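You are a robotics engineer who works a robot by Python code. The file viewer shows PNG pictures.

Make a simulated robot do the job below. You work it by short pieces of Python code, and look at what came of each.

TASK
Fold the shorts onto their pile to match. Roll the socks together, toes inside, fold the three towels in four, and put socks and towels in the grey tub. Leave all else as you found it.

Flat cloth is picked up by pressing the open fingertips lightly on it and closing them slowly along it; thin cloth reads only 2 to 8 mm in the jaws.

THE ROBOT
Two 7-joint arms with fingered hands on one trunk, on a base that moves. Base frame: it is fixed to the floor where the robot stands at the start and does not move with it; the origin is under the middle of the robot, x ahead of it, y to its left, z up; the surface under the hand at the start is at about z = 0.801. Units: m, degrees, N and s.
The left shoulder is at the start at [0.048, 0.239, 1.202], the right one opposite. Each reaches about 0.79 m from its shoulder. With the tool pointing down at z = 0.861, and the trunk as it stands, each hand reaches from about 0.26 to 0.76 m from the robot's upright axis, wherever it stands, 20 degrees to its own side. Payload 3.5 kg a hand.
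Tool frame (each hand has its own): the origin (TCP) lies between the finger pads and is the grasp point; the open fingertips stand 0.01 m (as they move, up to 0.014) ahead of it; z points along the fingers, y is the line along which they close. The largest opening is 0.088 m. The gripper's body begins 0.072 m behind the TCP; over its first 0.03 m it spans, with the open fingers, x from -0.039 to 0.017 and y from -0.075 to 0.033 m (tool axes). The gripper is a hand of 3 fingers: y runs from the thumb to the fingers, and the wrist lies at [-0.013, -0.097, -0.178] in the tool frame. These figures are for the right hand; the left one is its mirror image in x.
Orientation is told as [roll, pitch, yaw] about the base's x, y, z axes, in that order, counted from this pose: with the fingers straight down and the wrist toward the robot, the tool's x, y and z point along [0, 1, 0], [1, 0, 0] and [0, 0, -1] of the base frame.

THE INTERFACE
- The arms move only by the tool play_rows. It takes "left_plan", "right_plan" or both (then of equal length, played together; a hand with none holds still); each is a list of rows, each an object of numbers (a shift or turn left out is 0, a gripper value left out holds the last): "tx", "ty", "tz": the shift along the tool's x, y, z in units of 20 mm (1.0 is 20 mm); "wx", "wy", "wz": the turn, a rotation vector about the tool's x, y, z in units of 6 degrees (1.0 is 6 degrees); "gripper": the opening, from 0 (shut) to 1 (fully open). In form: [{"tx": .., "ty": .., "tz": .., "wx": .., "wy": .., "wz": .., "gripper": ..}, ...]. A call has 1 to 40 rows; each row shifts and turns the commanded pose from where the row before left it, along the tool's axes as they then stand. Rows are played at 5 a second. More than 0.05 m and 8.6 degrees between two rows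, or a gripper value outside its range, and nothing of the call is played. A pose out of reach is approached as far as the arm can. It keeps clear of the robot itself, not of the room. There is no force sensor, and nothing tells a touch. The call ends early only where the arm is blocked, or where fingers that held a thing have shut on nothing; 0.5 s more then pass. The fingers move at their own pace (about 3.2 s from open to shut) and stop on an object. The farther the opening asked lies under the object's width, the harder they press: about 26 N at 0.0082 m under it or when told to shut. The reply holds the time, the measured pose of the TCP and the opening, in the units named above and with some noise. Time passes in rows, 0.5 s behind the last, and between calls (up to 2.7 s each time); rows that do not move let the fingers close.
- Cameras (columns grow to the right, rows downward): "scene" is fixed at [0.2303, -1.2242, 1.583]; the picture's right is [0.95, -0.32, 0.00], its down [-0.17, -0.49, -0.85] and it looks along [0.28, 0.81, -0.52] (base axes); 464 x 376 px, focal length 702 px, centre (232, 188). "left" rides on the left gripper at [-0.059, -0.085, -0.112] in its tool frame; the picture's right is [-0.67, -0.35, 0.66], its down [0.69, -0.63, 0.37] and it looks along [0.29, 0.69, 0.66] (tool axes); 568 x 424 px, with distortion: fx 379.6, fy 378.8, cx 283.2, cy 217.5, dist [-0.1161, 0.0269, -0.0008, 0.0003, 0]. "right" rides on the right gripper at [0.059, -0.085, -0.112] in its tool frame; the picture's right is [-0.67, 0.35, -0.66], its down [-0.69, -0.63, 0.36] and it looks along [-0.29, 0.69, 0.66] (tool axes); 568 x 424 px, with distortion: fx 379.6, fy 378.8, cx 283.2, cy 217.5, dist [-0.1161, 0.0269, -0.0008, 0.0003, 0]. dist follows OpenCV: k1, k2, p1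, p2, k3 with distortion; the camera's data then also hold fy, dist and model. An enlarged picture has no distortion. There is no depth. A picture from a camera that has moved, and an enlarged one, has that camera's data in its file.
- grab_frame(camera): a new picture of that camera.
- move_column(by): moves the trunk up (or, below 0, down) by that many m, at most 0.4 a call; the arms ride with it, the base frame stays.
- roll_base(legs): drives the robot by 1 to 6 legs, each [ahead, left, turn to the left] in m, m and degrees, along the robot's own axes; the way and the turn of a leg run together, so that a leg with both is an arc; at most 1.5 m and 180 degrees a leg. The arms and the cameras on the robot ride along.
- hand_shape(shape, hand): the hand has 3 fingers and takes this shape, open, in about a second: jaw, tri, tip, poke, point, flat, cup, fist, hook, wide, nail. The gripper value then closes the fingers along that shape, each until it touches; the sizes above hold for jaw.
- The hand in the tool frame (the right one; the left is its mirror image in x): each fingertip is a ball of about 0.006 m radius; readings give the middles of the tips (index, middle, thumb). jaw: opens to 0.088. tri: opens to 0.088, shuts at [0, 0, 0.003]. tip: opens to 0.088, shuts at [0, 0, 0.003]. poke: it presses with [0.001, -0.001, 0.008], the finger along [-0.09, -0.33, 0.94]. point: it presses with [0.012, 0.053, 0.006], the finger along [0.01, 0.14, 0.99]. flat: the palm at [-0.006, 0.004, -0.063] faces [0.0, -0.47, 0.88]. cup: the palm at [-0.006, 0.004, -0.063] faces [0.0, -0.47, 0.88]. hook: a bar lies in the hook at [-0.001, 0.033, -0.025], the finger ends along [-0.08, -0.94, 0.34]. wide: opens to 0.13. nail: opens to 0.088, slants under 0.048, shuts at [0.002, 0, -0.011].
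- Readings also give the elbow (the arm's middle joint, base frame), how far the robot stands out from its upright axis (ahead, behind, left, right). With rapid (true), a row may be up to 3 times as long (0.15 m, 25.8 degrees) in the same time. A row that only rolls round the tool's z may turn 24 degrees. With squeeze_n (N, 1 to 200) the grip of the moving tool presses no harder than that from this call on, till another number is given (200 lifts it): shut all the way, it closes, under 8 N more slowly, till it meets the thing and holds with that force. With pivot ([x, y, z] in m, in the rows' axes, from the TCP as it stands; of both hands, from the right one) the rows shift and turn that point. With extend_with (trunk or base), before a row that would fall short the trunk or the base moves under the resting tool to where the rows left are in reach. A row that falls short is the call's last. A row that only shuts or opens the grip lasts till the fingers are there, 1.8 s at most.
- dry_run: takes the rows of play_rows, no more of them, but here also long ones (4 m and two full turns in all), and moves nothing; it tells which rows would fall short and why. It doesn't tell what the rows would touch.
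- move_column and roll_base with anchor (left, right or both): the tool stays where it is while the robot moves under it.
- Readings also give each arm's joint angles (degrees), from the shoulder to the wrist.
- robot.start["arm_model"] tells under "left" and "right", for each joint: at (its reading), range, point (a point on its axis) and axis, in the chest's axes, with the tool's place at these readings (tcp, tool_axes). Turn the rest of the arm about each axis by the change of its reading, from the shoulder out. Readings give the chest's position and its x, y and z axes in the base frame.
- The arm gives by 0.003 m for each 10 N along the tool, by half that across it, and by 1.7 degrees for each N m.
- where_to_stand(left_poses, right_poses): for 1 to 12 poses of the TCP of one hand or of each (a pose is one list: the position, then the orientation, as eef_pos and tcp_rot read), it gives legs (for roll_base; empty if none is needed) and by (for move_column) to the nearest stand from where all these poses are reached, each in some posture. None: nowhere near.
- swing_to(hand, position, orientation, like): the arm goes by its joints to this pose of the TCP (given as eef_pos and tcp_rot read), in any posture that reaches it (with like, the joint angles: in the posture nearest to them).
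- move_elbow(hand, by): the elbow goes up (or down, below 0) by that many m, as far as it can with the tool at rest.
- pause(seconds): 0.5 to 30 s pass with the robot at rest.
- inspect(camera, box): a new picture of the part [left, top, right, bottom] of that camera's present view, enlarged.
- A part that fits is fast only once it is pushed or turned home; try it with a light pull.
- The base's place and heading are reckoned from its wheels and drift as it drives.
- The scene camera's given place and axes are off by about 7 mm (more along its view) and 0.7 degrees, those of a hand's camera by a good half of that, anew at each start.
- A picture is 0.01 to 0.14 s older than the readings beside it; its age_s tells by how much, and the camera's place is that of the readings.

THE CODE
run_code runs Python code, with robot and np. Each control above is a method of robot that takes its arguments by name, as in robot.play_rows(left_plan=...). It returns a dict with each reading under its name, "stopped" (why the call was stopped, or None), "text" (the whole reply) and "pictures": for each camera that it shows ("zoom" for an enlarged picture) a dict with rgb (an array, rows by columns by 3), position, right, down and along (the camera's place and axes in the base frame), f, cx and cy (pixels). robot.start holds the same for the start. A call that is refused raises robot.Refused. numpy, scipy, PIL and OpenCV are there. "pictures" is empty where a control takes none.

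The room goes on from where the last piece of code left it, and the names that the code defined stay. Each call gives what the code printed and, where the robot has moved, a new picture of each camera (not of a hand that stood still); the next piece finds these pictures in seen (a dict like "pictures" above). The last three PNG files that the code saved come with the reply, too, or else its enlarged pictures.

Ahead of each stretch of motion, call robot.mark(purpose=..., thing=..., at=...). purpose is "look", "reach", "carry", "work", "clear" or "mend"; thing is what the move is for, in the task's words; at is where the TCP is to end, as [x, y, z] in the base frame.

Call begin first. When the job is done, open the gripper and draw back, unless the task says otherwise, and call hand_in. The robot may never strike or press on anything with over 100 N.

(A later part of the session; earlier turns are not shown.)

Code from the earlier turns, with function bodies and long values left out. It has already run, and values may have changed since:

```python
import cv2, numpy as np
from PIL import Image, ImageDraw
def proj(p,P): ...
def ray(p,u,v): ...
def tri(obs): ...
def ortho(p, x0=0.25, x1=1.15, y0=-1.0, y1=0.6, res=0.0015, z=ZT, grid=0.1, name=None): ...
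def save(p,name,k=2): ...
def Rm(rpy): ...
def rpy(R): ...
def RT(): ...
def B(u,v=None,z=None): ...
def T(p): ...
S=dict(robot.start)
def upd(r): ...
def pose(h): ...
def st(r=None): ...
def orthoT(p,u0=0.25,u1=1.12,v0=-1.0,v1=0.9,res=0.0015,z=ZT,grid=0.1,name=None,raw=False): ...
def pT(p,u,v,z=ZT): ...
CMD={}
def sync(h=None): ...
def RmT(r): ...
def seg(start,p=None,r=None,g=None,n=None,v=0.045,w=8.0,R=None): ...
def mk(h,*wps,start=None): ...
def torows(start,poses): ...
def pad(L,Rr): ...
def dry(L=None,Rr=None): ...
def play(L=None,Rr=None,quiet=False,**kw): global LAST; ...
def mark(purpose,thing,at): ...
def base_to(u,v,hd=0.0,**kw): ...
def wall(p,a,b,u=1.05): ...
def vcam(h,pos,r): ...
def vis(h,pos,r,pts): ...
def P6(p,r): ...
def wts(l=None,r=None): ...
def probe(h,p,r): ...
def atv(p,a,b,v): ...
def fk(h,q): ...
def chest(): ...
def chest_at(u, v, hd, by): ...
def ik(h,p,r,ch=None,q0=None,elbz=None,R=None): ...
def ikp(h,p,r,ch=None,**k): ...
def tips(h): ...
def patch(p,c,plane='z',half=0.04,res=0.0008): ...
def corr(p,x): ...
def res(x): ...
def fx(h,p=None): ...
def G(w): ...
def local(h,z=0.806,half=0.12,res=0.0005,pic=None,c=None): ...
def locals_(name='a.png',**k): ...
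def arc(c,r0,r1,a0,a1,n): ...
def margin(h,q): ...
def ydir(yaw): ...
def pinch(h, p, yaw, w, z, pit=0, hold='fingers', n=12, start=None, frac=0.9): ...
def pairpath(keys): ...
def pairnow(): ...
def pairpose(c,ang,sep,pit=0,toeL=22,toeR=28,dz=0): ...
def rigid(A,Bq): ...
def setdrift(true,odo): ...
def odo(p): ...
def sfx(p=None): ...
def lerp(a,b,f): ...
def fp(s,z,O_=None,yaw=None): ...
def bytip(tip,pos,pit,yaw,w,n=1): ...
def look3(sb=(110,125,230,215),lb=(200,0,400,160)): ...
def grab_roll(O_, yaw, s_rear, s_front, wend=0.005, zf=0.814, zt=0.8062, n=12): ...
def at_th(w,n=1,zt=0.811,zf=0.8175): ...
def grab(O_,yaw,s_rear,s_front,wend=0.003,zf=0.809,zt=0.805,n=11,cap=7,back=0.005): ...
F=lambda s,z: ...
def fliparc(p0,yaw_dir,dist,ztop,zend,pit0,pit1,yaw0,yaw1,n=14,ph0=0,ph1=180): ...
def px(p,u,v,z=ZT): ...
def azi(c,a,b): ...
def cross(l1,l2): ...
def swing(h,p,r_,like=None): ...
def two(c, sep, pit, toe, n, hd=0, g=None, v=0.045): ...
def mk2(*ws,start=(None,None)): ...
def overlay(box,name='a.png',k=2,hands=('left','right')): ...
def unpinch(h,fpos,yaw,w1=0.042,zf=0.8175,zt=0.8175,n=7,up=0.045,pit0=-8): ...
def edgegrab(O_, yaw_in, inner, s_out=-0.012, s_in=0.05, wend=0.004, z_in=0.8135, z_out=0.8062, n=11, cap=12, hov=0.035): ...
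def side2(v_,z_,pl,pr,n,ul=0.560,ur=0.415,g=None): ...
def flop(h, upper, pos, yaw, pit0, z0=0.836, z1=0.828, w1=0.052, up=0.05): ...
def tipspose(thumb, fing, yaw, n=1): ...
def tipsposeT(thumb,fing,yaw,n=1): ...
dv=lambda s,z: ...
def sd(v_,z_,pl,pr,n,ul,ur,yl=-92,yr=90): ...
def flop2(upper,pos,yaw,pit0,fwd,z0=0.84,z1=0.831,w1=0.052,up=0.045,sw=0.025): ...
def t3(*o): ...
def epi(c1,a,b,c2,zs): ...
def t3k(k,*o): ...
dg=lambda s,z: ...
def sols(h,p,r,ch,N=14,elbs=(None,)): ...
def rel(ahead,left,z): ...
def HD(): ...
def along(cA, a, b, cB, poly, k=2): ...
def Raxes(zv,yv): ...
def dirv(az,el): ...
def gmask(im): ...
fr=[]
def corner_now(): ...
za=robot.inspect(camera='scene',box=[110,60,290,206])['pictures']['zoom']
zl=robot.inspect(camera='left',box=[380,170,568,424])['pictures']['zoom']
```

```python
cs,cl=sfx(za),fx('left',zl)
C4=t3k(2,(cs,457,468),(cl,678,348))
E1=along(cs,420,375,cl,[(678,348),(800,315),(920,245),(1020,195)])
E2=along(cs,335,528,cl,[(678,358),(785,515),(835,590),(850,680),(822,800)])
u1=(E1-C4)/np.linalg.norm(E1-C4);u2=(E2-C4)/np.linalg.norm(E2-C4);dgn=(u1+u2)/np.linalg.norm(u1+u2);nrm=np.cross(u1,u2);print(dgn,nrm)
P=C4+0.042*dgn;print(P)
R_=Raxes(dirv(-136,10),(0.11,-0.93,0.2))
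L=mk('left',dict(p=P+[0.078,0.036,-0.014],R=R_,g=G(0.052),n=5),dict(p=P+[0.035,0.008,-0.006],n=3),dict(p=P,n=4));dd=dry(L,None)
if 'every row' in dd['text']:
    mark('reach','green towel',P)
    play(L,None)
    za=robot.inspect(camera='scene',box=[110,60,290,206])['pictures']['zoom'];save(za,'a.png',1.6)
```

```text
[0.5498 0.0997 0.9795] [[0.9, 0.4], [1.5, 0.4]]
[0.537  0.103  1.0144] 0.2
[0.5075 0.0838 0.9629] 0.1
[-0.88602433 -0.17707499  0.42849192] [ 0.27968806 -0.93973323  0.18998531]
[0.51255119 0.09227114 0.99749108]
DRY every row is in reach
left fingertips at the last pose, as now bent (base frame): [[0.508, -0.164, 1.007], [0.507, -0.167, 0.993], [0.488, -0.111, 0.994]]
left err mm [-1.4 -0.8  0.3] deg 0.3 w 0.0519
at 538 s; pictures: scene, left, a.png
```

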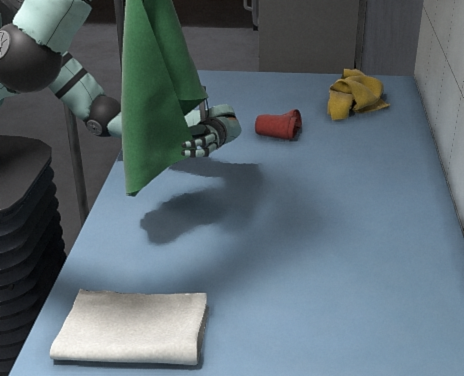

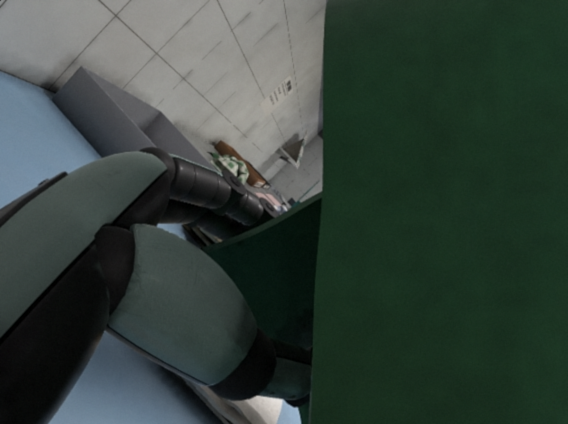

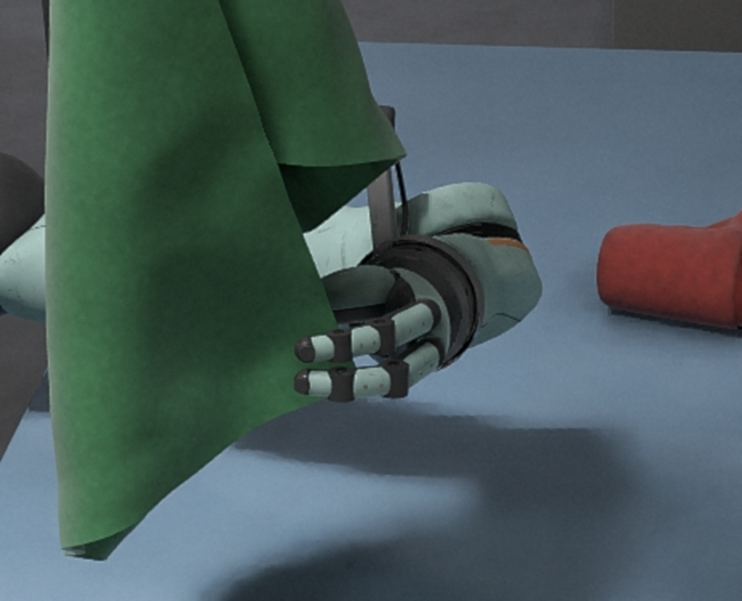

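```python
L=mk('left',dict(p=P+[0.003,0,0],g=G(0.002),n=9),dict(n=2))
play(L,None,squeeze_n=14);print(S['left_fingertips'])
VC=0.14
L,Rr=mk2((dict(p=(0.55,0.13,1.01),n=3),dict(p=(0.468,0.10,1.35),n=3)),
         (dict(p=(0.57,0.235,1.07),r=(-62,-10,-42),n=4),dict(p=(0.465,0.03,1.29),r=(0,-25,72),n=4)),
         (dict(p=(0.51,0.305,1.13),r=(-28,-18,-42),n=5),dict(p=(0.465,-0.03,1.21),r=(0,-22,55),n=5)),
         two((0.46,VC,1.16),0.385,-20,42,5))
dd=dry(L,Rr)
if 'every row' in dd['text']:
    mark('work','green towel: spread out',T(L[-1][0]))
    play(L,Rr);st()
    za=robot.inspect(camera='scene',box=[60,0,320,260])['pictures']['zoom'];save(za,'a.png',1.6)
```

```text
left err mm [-1.9 -1.   0.2] deg 0.2 w 0.0084
[[-0.0046, 0.0072, 0.0024], [0.0091, 0.0073, 0.0017], [-0.0008, -0.0045, 0.0002]]
DRY every row is in reach
left fingertips at the last pose, as now bent (base frame): [[0.554, 0.093, 1.16], [0.567, 0.099, 1.16], [0.553, 0.105, 1.157]]
right fingertips at the last pose, as now bent (base frame): [[0.394, -0.238, 1.159], [0.401, -0.254, 1.161], [0.393, -0.246, 1.162]]
left err mm [-2.4 -1.6 -0.4] deg 0.2 w 0.0
right err mm [-0.5 -0.6 -0.4] deg 0.4 w 0.0
left T [0.4576 0.3309 1.1596] rpyT [  0.1 -20.2 -42. ] w 0.0 j [52.4, 60.8, 6.1, 131.6, 115.8, -105.6, 56.9] elbT [0.29 0.62 1.07]
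right T [ 0.4595 -0.0531  1.1596] rpyT [  0.1 -19.8  42.3] w 0.0 j [52.0, 84.9, -7.0, 128.3, 115.6, -72.1, 38.6] elbT [ 0.21 -0.37  1.16]
base T [0.031 0.147] -0.9 trunk [-0.219, 0.236] chestT [0.046 0.149 1.144] out [0.47, 0.26, 0.55, 0.59] t 547.2
at 548 s; pictures: scene, right, left, a.png
```

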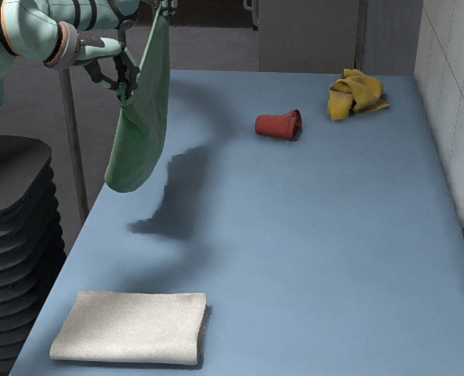

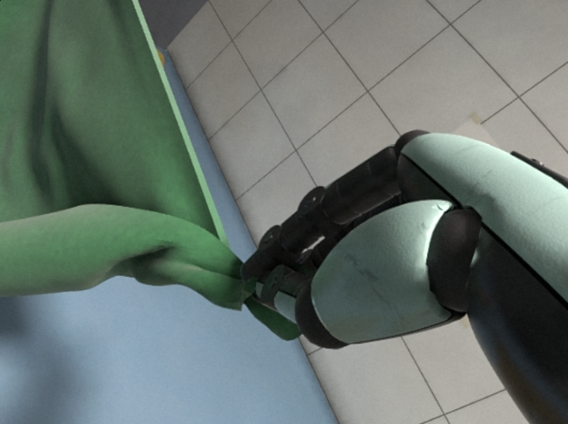

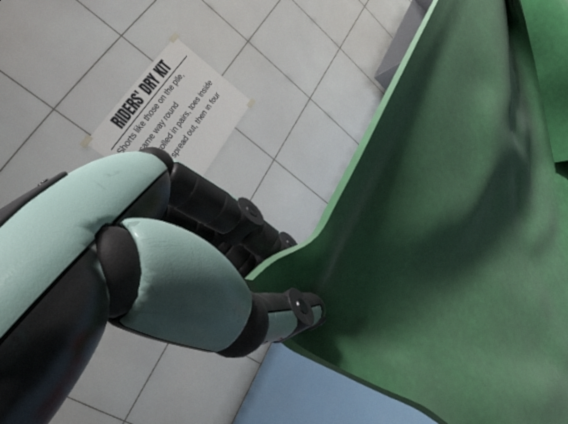

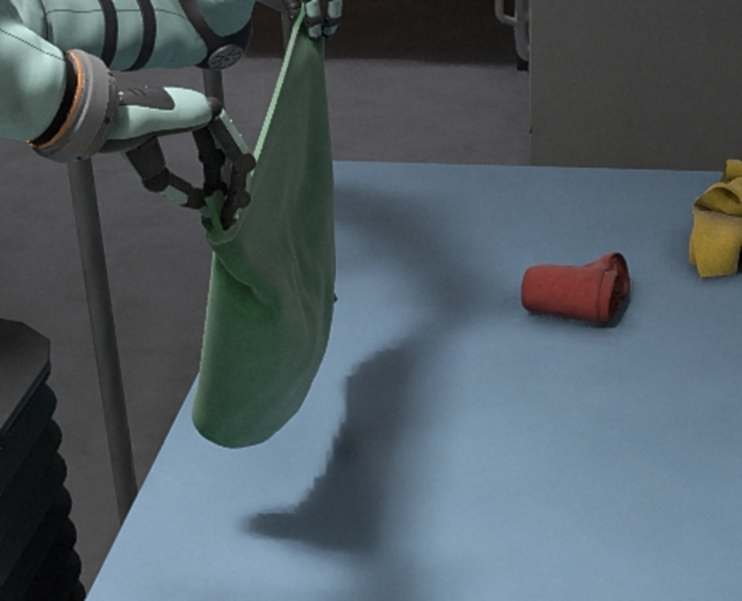

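```python
zr=robot.inspect(camera='right',box=[130,180,350,360])['pictures']['zoom'];save(zr,'a.png',1.6)
zs_=robot.inspect(camera='scene',box=[85,55,175,135])['pictures']['zoom'];save(zs_,'b.png',1.6)
zl=robot.inspect(camera='left',box=[400,0,568,230])['pictures']['zoom'];save(zl,'c.png',1.6);print(S['right_fingertips'],S['left_fingertips'])
```

```text
[[0.0067, 0.005, 0.0032], [-0.0104, 0.0064, 0.0034], [-0.0011, 0.0029, -0.001]] [[-0.0052, 0.0079, 0.0031], [0.0085, 0.0065, 0.004], [-0.001, -0.0073, 0.003]]
at 551 s; pictures: a.png, b.png, c.png
```

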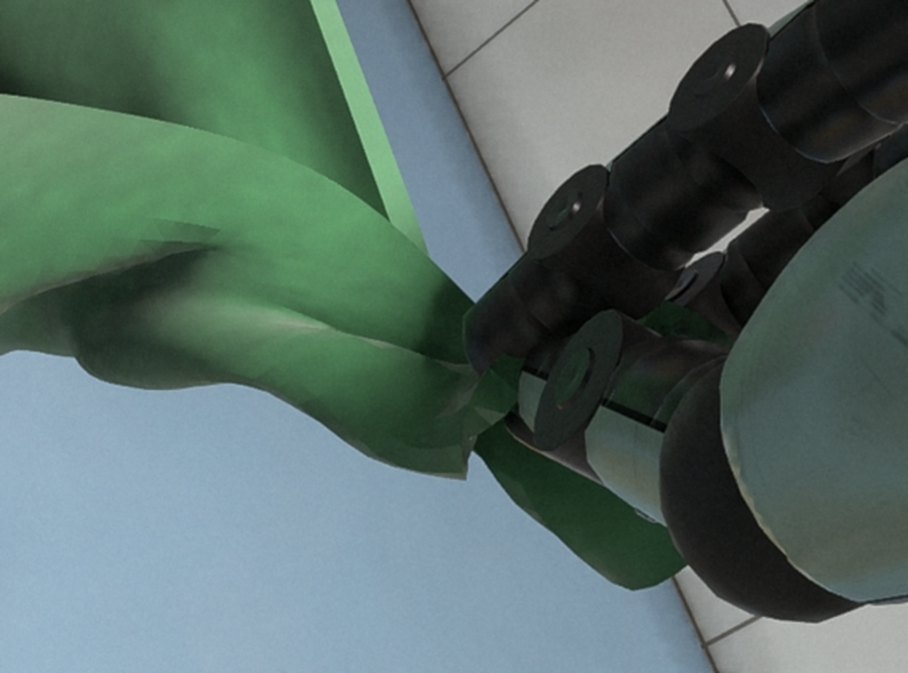

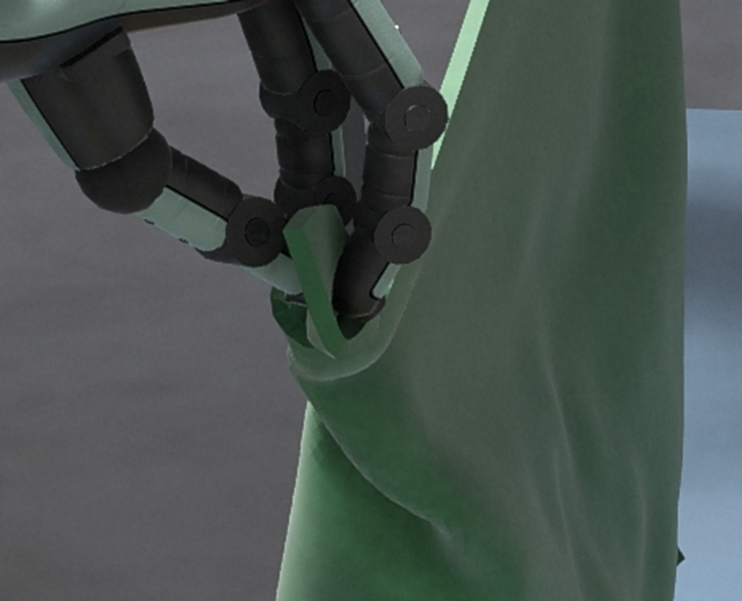

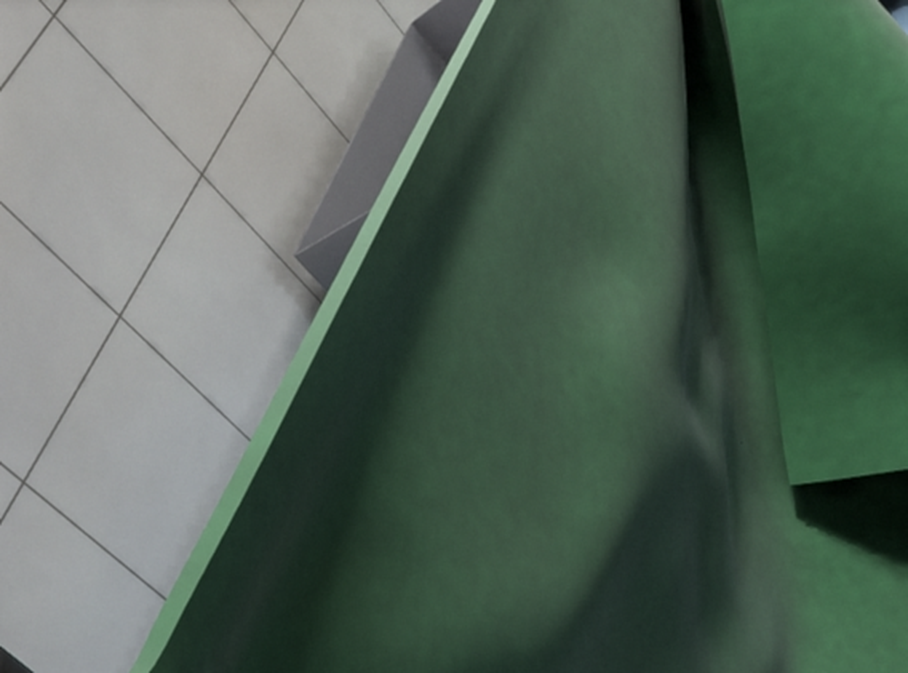

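```python
cl=fx('left',zl);o=T(cl['position']);d_=T(ray(cl,790/1.6,485/1.6));pr=T(pose('right')[0])
for t_ in np.arange(0.2,0.56,0.04): X=o+t_*d_;print(np.round(X,3),round(np.linalg.norm(X-pr),3))
cs=sfx(za);o=T(cs['position'])
for (a,b),vv in [((225,447),0.0),((225,447),0.06),((195,420),0.03),((336,298),0.36)]:
    d_=T(ray(cs,a/1.6,b/1.6));print(np.round(o+d_*(vv-o[1])/d_[1],3))
save(robot.grab_frame(camera='right')['pictures']['right'],'a.png',1.5);save(robot.grab_frame(camera='left')['pictures']['left'],'b.png',1.5)
```

```text
[0.403 0.235 1.102] 0.299
[0.417 0.208 1.075] 0.278
[0.432 0.182 1.048] 0.262
[0.446 0.156 1.021] 0.251
[0.46  0.13  0.995] 0.247
[0.475 0.104 0.968] 0.249
[0.489 0.078 0.941] 0.257
[0.503 0.052 0.914] 0.271
[0.518 0.026 0.888] 0.289
[0.436 0.    0.946]
[0.419 0.06  0.908]
[0.406 0.03  0.95 ]
[0.458 0.36  0.892]
at 551 s; pictures: a.png, b.png
```

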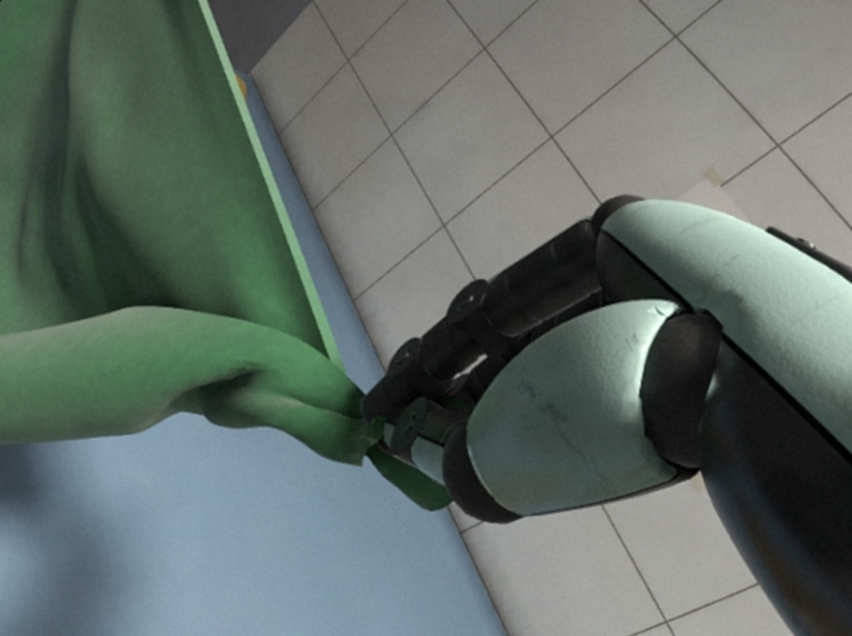

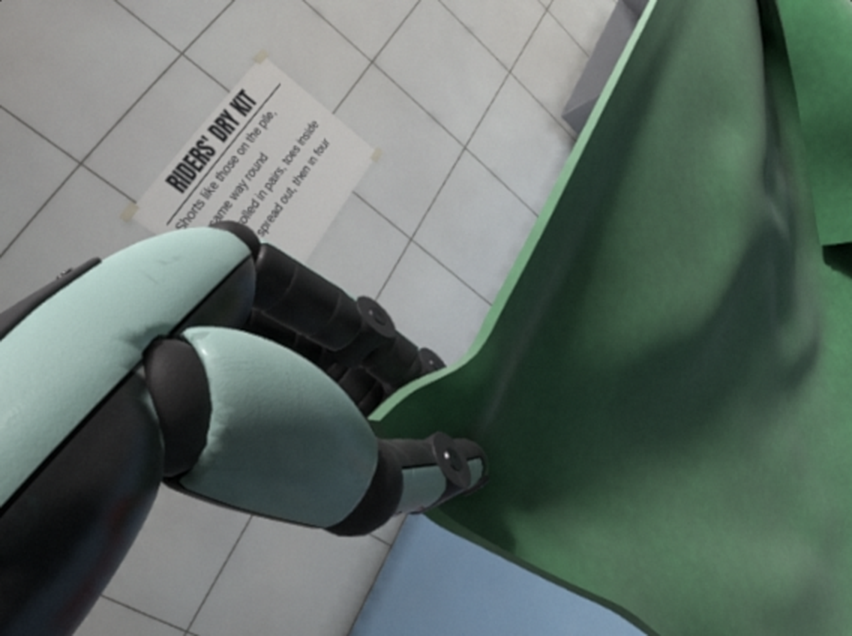

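```python
VC=0.145;SEP=0.378
L,Rr=mk2(two((0.425,VC,1.11),SEP,-10,48,3),two((0.425,VC,1.08),SEP,-6,48,2),two((0.47,VC,1.055),SEP,-6,48,3),two((0.53,VC,1.01),SEP,-5,46,3),two((0.62,VC,0.925),SEP,-3,45,4),two((0.69,VC,0.858),SEP,0,42,4))
dd=dry(L,Rr)
if 'every row' in dd['text']:
    mark('work','green towel: spread out',T(L[-1][0]))
    play(L,Rr)
    z2=robot.inspect(camera='scene',box=[60,110,340,330])['pictures']['zoom'];save(z2,'b.png',2)
    orthoT(sfx(z2),0.33,0.80,-0.13,0.43,res=0.0007,z=0.806,grid=0.05,name='a.png')
```

```text
DRY every row is in reach
left fingertips at the last pose, as now bent (base frame): [[0.763, -0.005, 0.854], [0.775, 0.002, 0.854], [0.761, 0.011, 0.855]]
right fingertips at the last pose, as now bent (base frame): [[0.606, -0.33, 0.855], [0.611, -0.346, 0.855], [0.605, -0.337, 0.859]]
left err mm [-1.9 -1.5 -0.5] deg 0.5 w 0.0
right err mm [-0.3 -0.3  0.2] deg 0.3 w 0.0
at 555 s; pictures: scene, right, left, b.png, a.png
```

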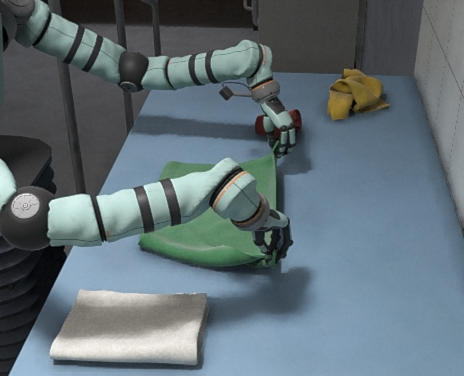

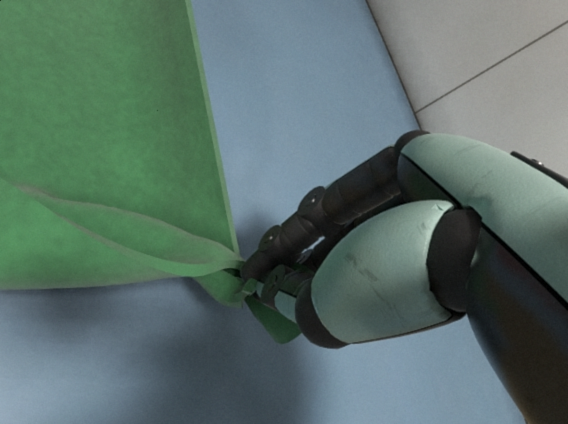

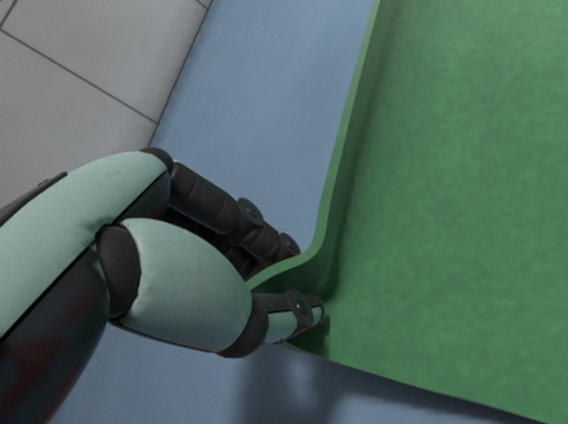

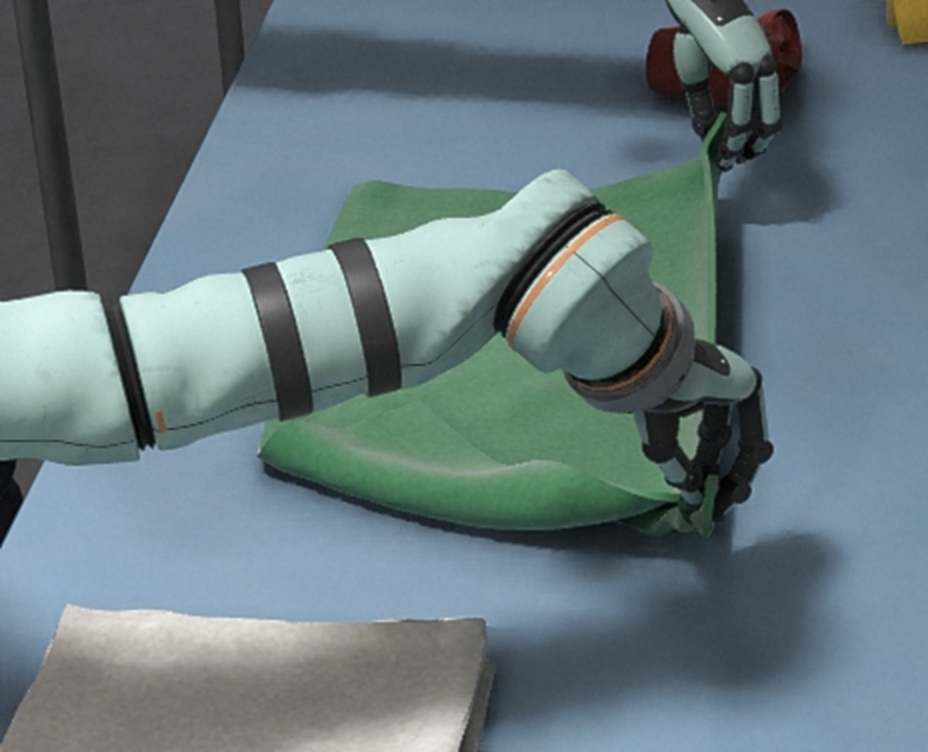

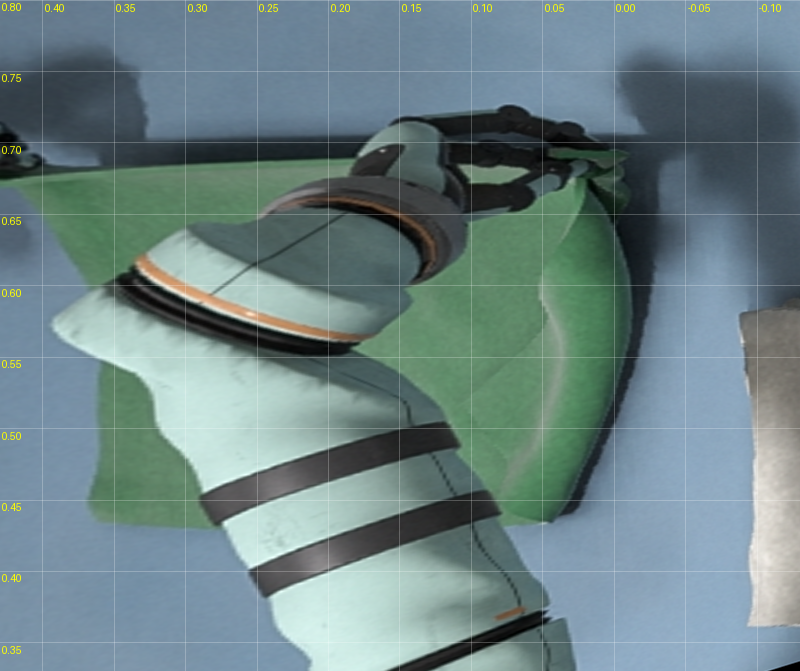

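```python
Rr=mk('right',dict(p=(0.695,-0.05,0.858),g=G(0.02),n=3),dict(p=(0.695,-0.05,0.862),g=G(0.055),n=4),dict(p=(0.68,-0.06,0.91),n=3),dict(p=(0.55,-0.06,0.93),r=(0,-2,70),n=5))
L=mk('left',dict(p=(0.70,0.335,0.84),n=4))
dd=dry(L,Rr)
if 'every row' in dd['text']:
    mark('mend','green towel: wrung corner',T(Rr[-1][0]))
    play(L,Rr)
    z2=robot.inspect(camera='scene',box=[110,170,330,330])['pictures']['zoom'];save(z2,'b.png',2)
    rp=robot.grab_frame(camera='right')['pictures']['right']
    orthoT(fx('right',rp),0.38,0.78,-0.13,0.27,res=0.0006,z=0.81,grid=0.02,name='a.png')
```

```text
DRY every row is in reach
left fingertips at the last pose, as now bent (base frame): [[0.772, -0.007, 0.836], [0.785, -0.001, 0.836], [0.771, 0.009, 0.837]]
right fingertips at the last pose, as now bent (base frame): [[0.469, -0.283, 0.928], [0.481, -0.294, 0.928], [0.472, -0.29, 0.932]]
left err mm [-2.3 -1.   0.7] deg 0.2 w 0.0
right err mm [-0.7 -1.   0.5] deg 0.3 w 0.0547
at 559 s; pictures: scene, right, left, b.png, a.png
```

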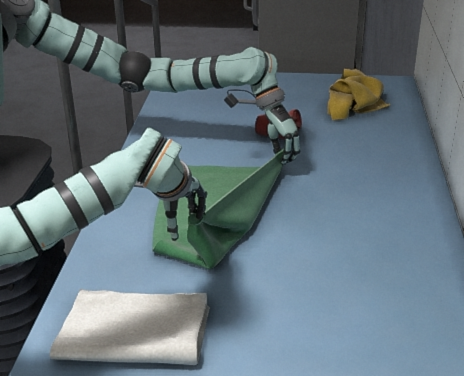

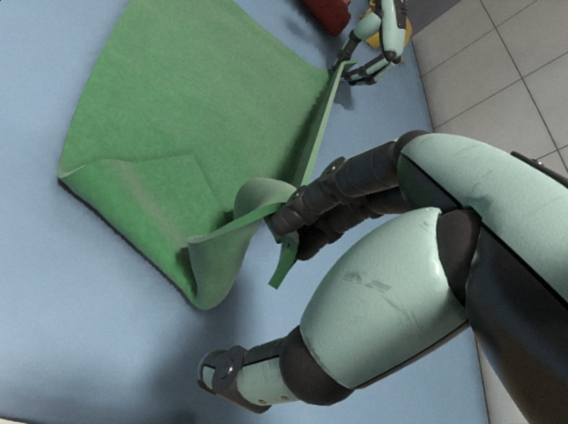

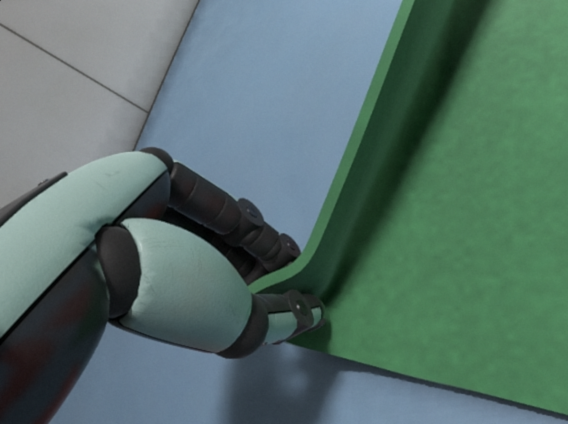

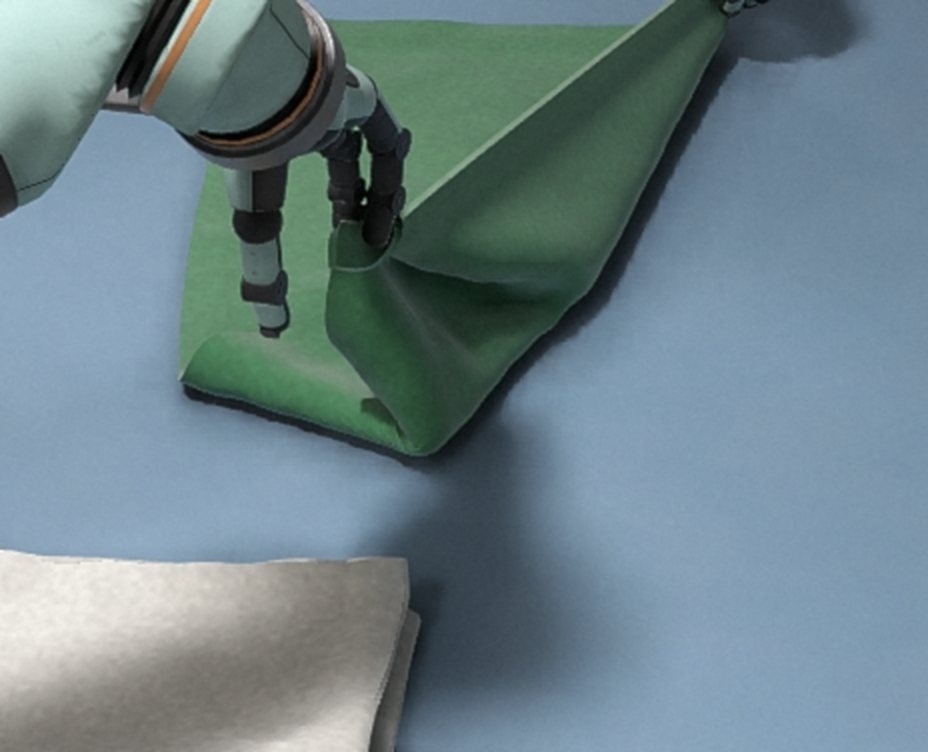

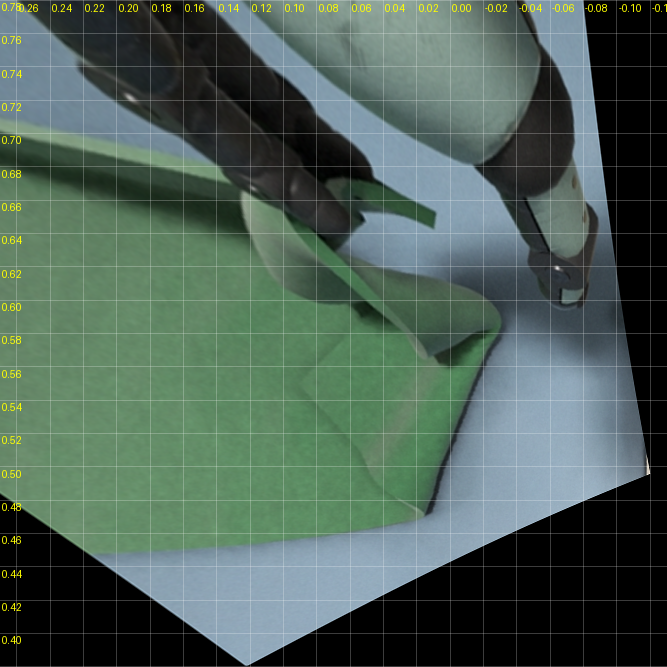

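```python
zr=robot.inspect(camera='right',box=[200,150,360,310])['pictures']['zoom'];save(zr,'a.png',2)
zs_=robot.inspect(camera='scene',box=[160,180,230,245])['pictures']['zoom'];save(zs_,'b.png',2);print(S['right_fingertips'])
```

```text
[[0.0052, 0.034, 0.0026], [-0.0094, 0.0332, 0.0024], [0.0008, -0.0335, 0.0017]]
at 559 s; pictures: a.png, b.png
```

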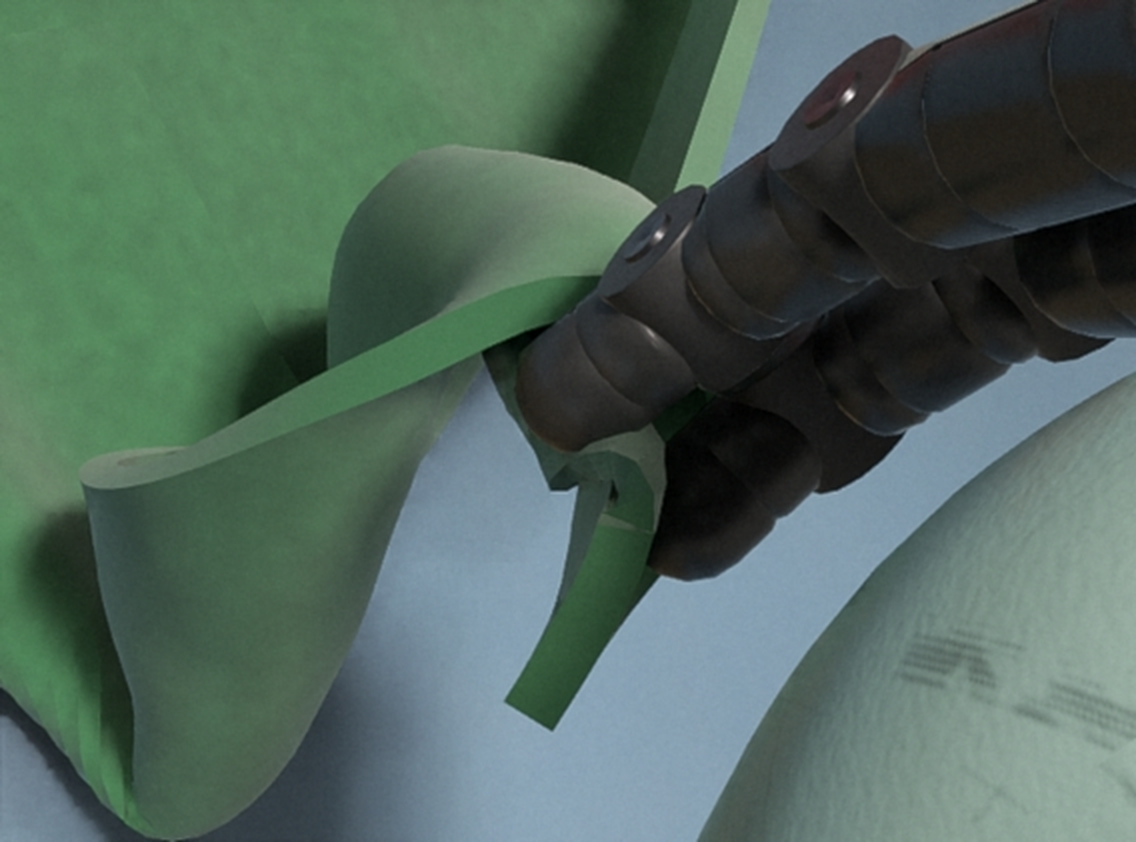

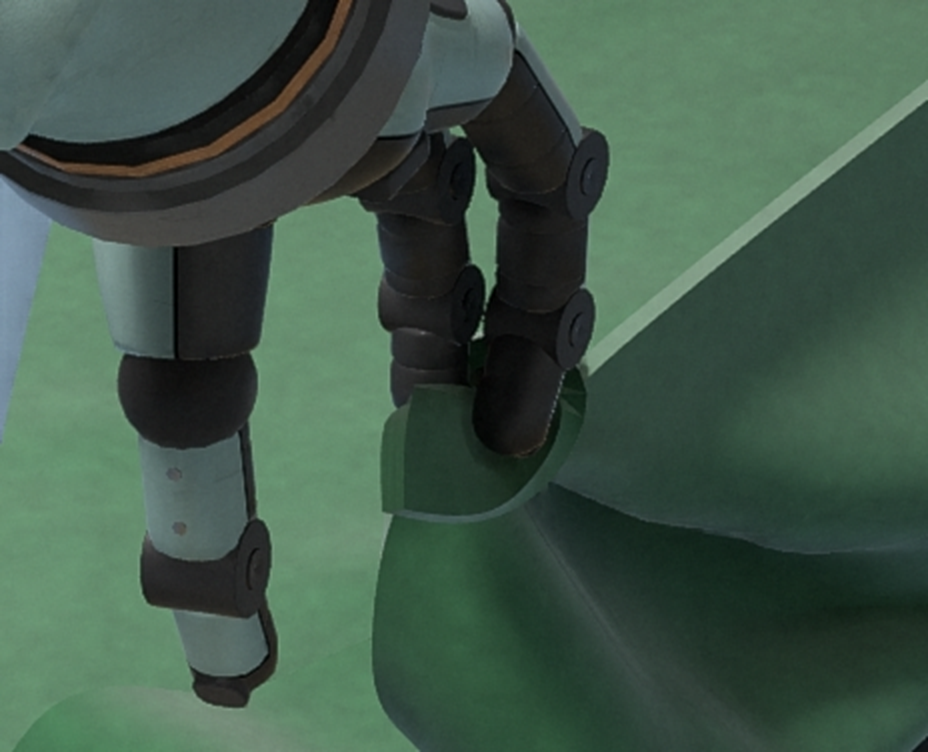

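```python
Rr=mk('right',dict(p=(0.64,-0.075,0.905),r=(0,-2,70),n=4),dict(p=(0.685,-0.078,0.868),r=(0,-2,70),n=3))
dd=dry(None,Rr)
if 'every row' in dd['text']:
    mark('mend','green towel: free the corner from the fingers',T(Rr[-1][0]))
    play(None,Rr)
    o=upd(robot.hand_shape(shape='point',hand='right'));print(o['stopped'],S['right_fingertips'])
    zs_=robot.inspect(camera='scene',box=[200,190,330,295])['pictures']['zoom'];save(zs_,'b.png',2)
    save(robot.grab_frame(camera='right')['pictures']['right'],'a.png',1.5)
```

```text
DRY every row is in reach
right fingertips at the last pose, as now bent (base frame): [[0.604, -0.337, 0.867], [0.613, -0.348, 0.867], [0.559, -0.389, 0.865]]
right err mm [-1.2  0.1  0.4] deg 0.1 w 0.0559
None [[0.0119, 0.0552, -0.0009], [-0.0082, -0.0058, -0.0446], [0.015, 0.0276, -0.0227]]
at 563 s; pictures: scene, right, b.png, a.png
```

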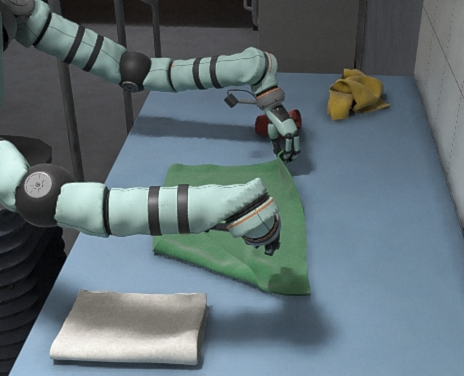

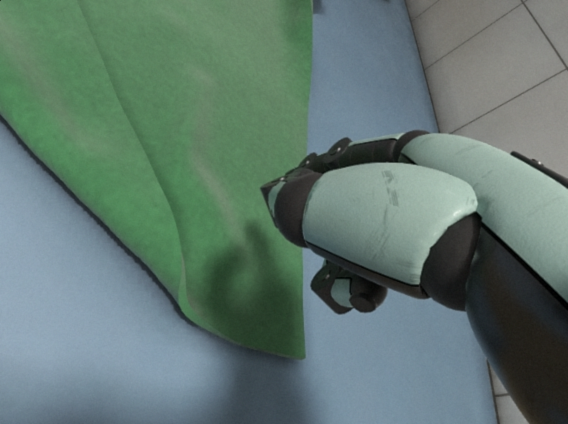

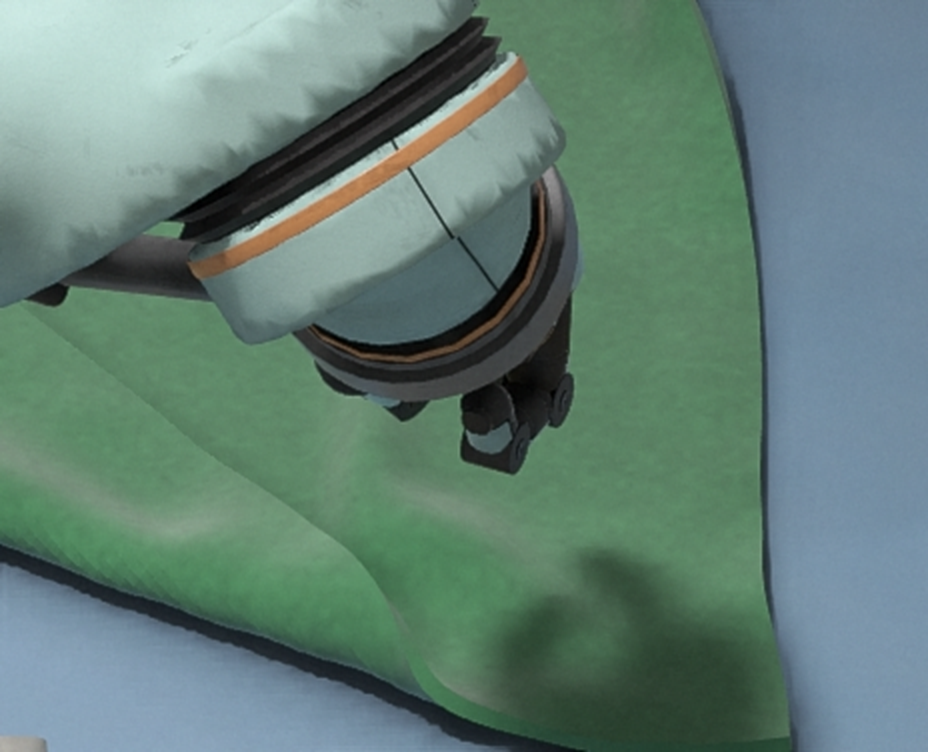

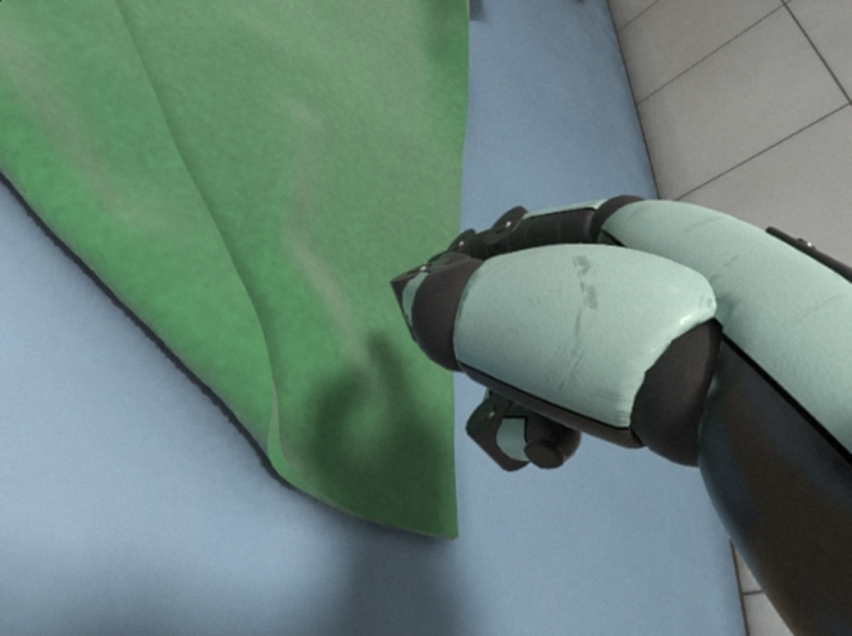

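```python
sync();print(CMD['right'][2],S['right_grip_width'],S['right_fingertips'])
def byidx(pos,pit,yaw,n):
    R=Rm((0,pit,yaw));return dict(p=np.array(pos)-R@np.array(S['right_fingertips'][0]),r=(0,pit,yaw),n=n)
Rr=mk('right',byidx((0.545,0.06,0.865),0,66,6))
dd=dry(None,Rr)
if 'every row' in dd['text']:
    mark('mend','green towel: folded flap',T(Rr[-1][0]))
    play(None,Rr);print(S['right_fingertips'])
    rp=robot.grab_frame(camera='right')['pictures']['right']
    Image.fromarray(local('right',0.811,half=0.14,pic=rp,c=np.array([0.55,0.04,0]))).save('a.png')
    z2=robot.inspect(camera='scene',box=[110,150,330,330])['pictures']['zoom'];save(z2,'b.png',2)
```

```text
0.625 0.0 [[0.0119, 0.0552, -0.0009], [-0.0082, -0.0058, -0.0446], [0.015, 0.0276, -0.0227]]
DRY every row is in reach
right fingertips at the last pose, as now bent (base frame): [[0.518, -0.181, 0.865], [0.484, -0.236, 0.909], [0.495, -0.196, 0.887]]
right err mm [-0.1 -0.4  0.3] deg 0.2 w 0.0806
[[0.0121, 0.0519, -0.0004], [-0.0083, -0.0059, -0.0479], [0.0148, 0.0265, -0.0232]]
at 565 s; pictures: scene, right, a.png, b.png
```

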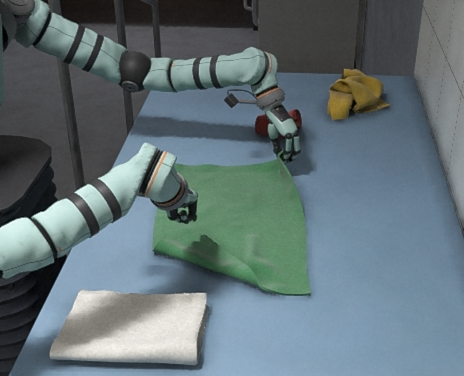

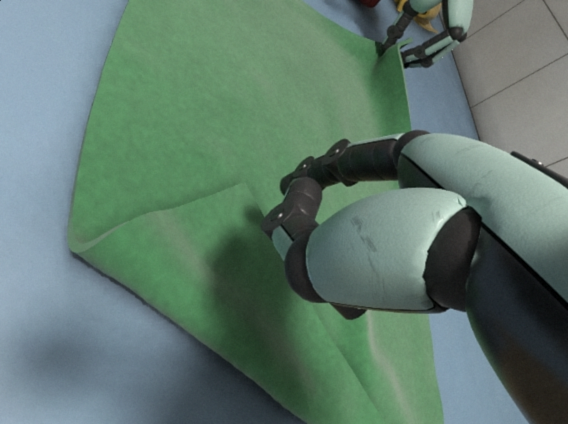

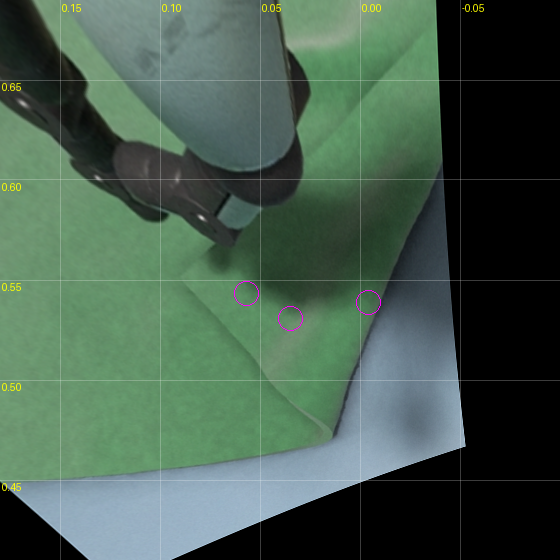

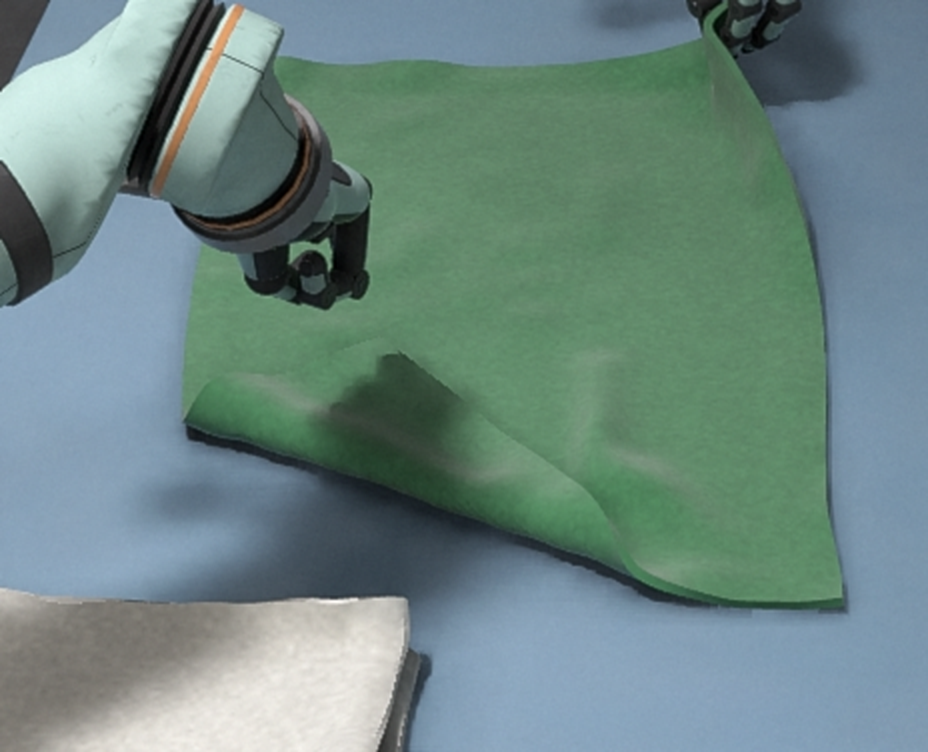

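```python
Rr=mk('right',byidx((0.546,0.068,0.83),20,66,3),byidx((0.546,0.068,0.8158),20,66,3),byidx((0.508,-0.022,0.8158),20,66,8),byidx((0.489,-0.068,0.817),20,66,4),byidx((0.484,-0.08,0.86),12,66,3))
dd=dry(None,Rr)
if 'every row' in dd['text']:
    play(None,Rr)
    z2=robot.inspect(camera='scene',box=[90,150,330,340])['pictures']['zoom'];save(z2,'b.png',2)
    orthoT(sfx(z2),0.33,0.80,-0.15,0.43,res=0.0007,z=0.806,grid=0.05,name='a.png')
```

```text
DRY every row is in reach
right fingertips at the last pose, as now bent (base frame): [[0.402, -0.281, 0.86], [0.379, -0.326, 0.919], [0.384, -0.292, 0.888]]
right err mm [-0.9 -0.3  0.5] deg 0.3 w 0.0
at 569 s; pictures: scene, right, b.png, a.png
```

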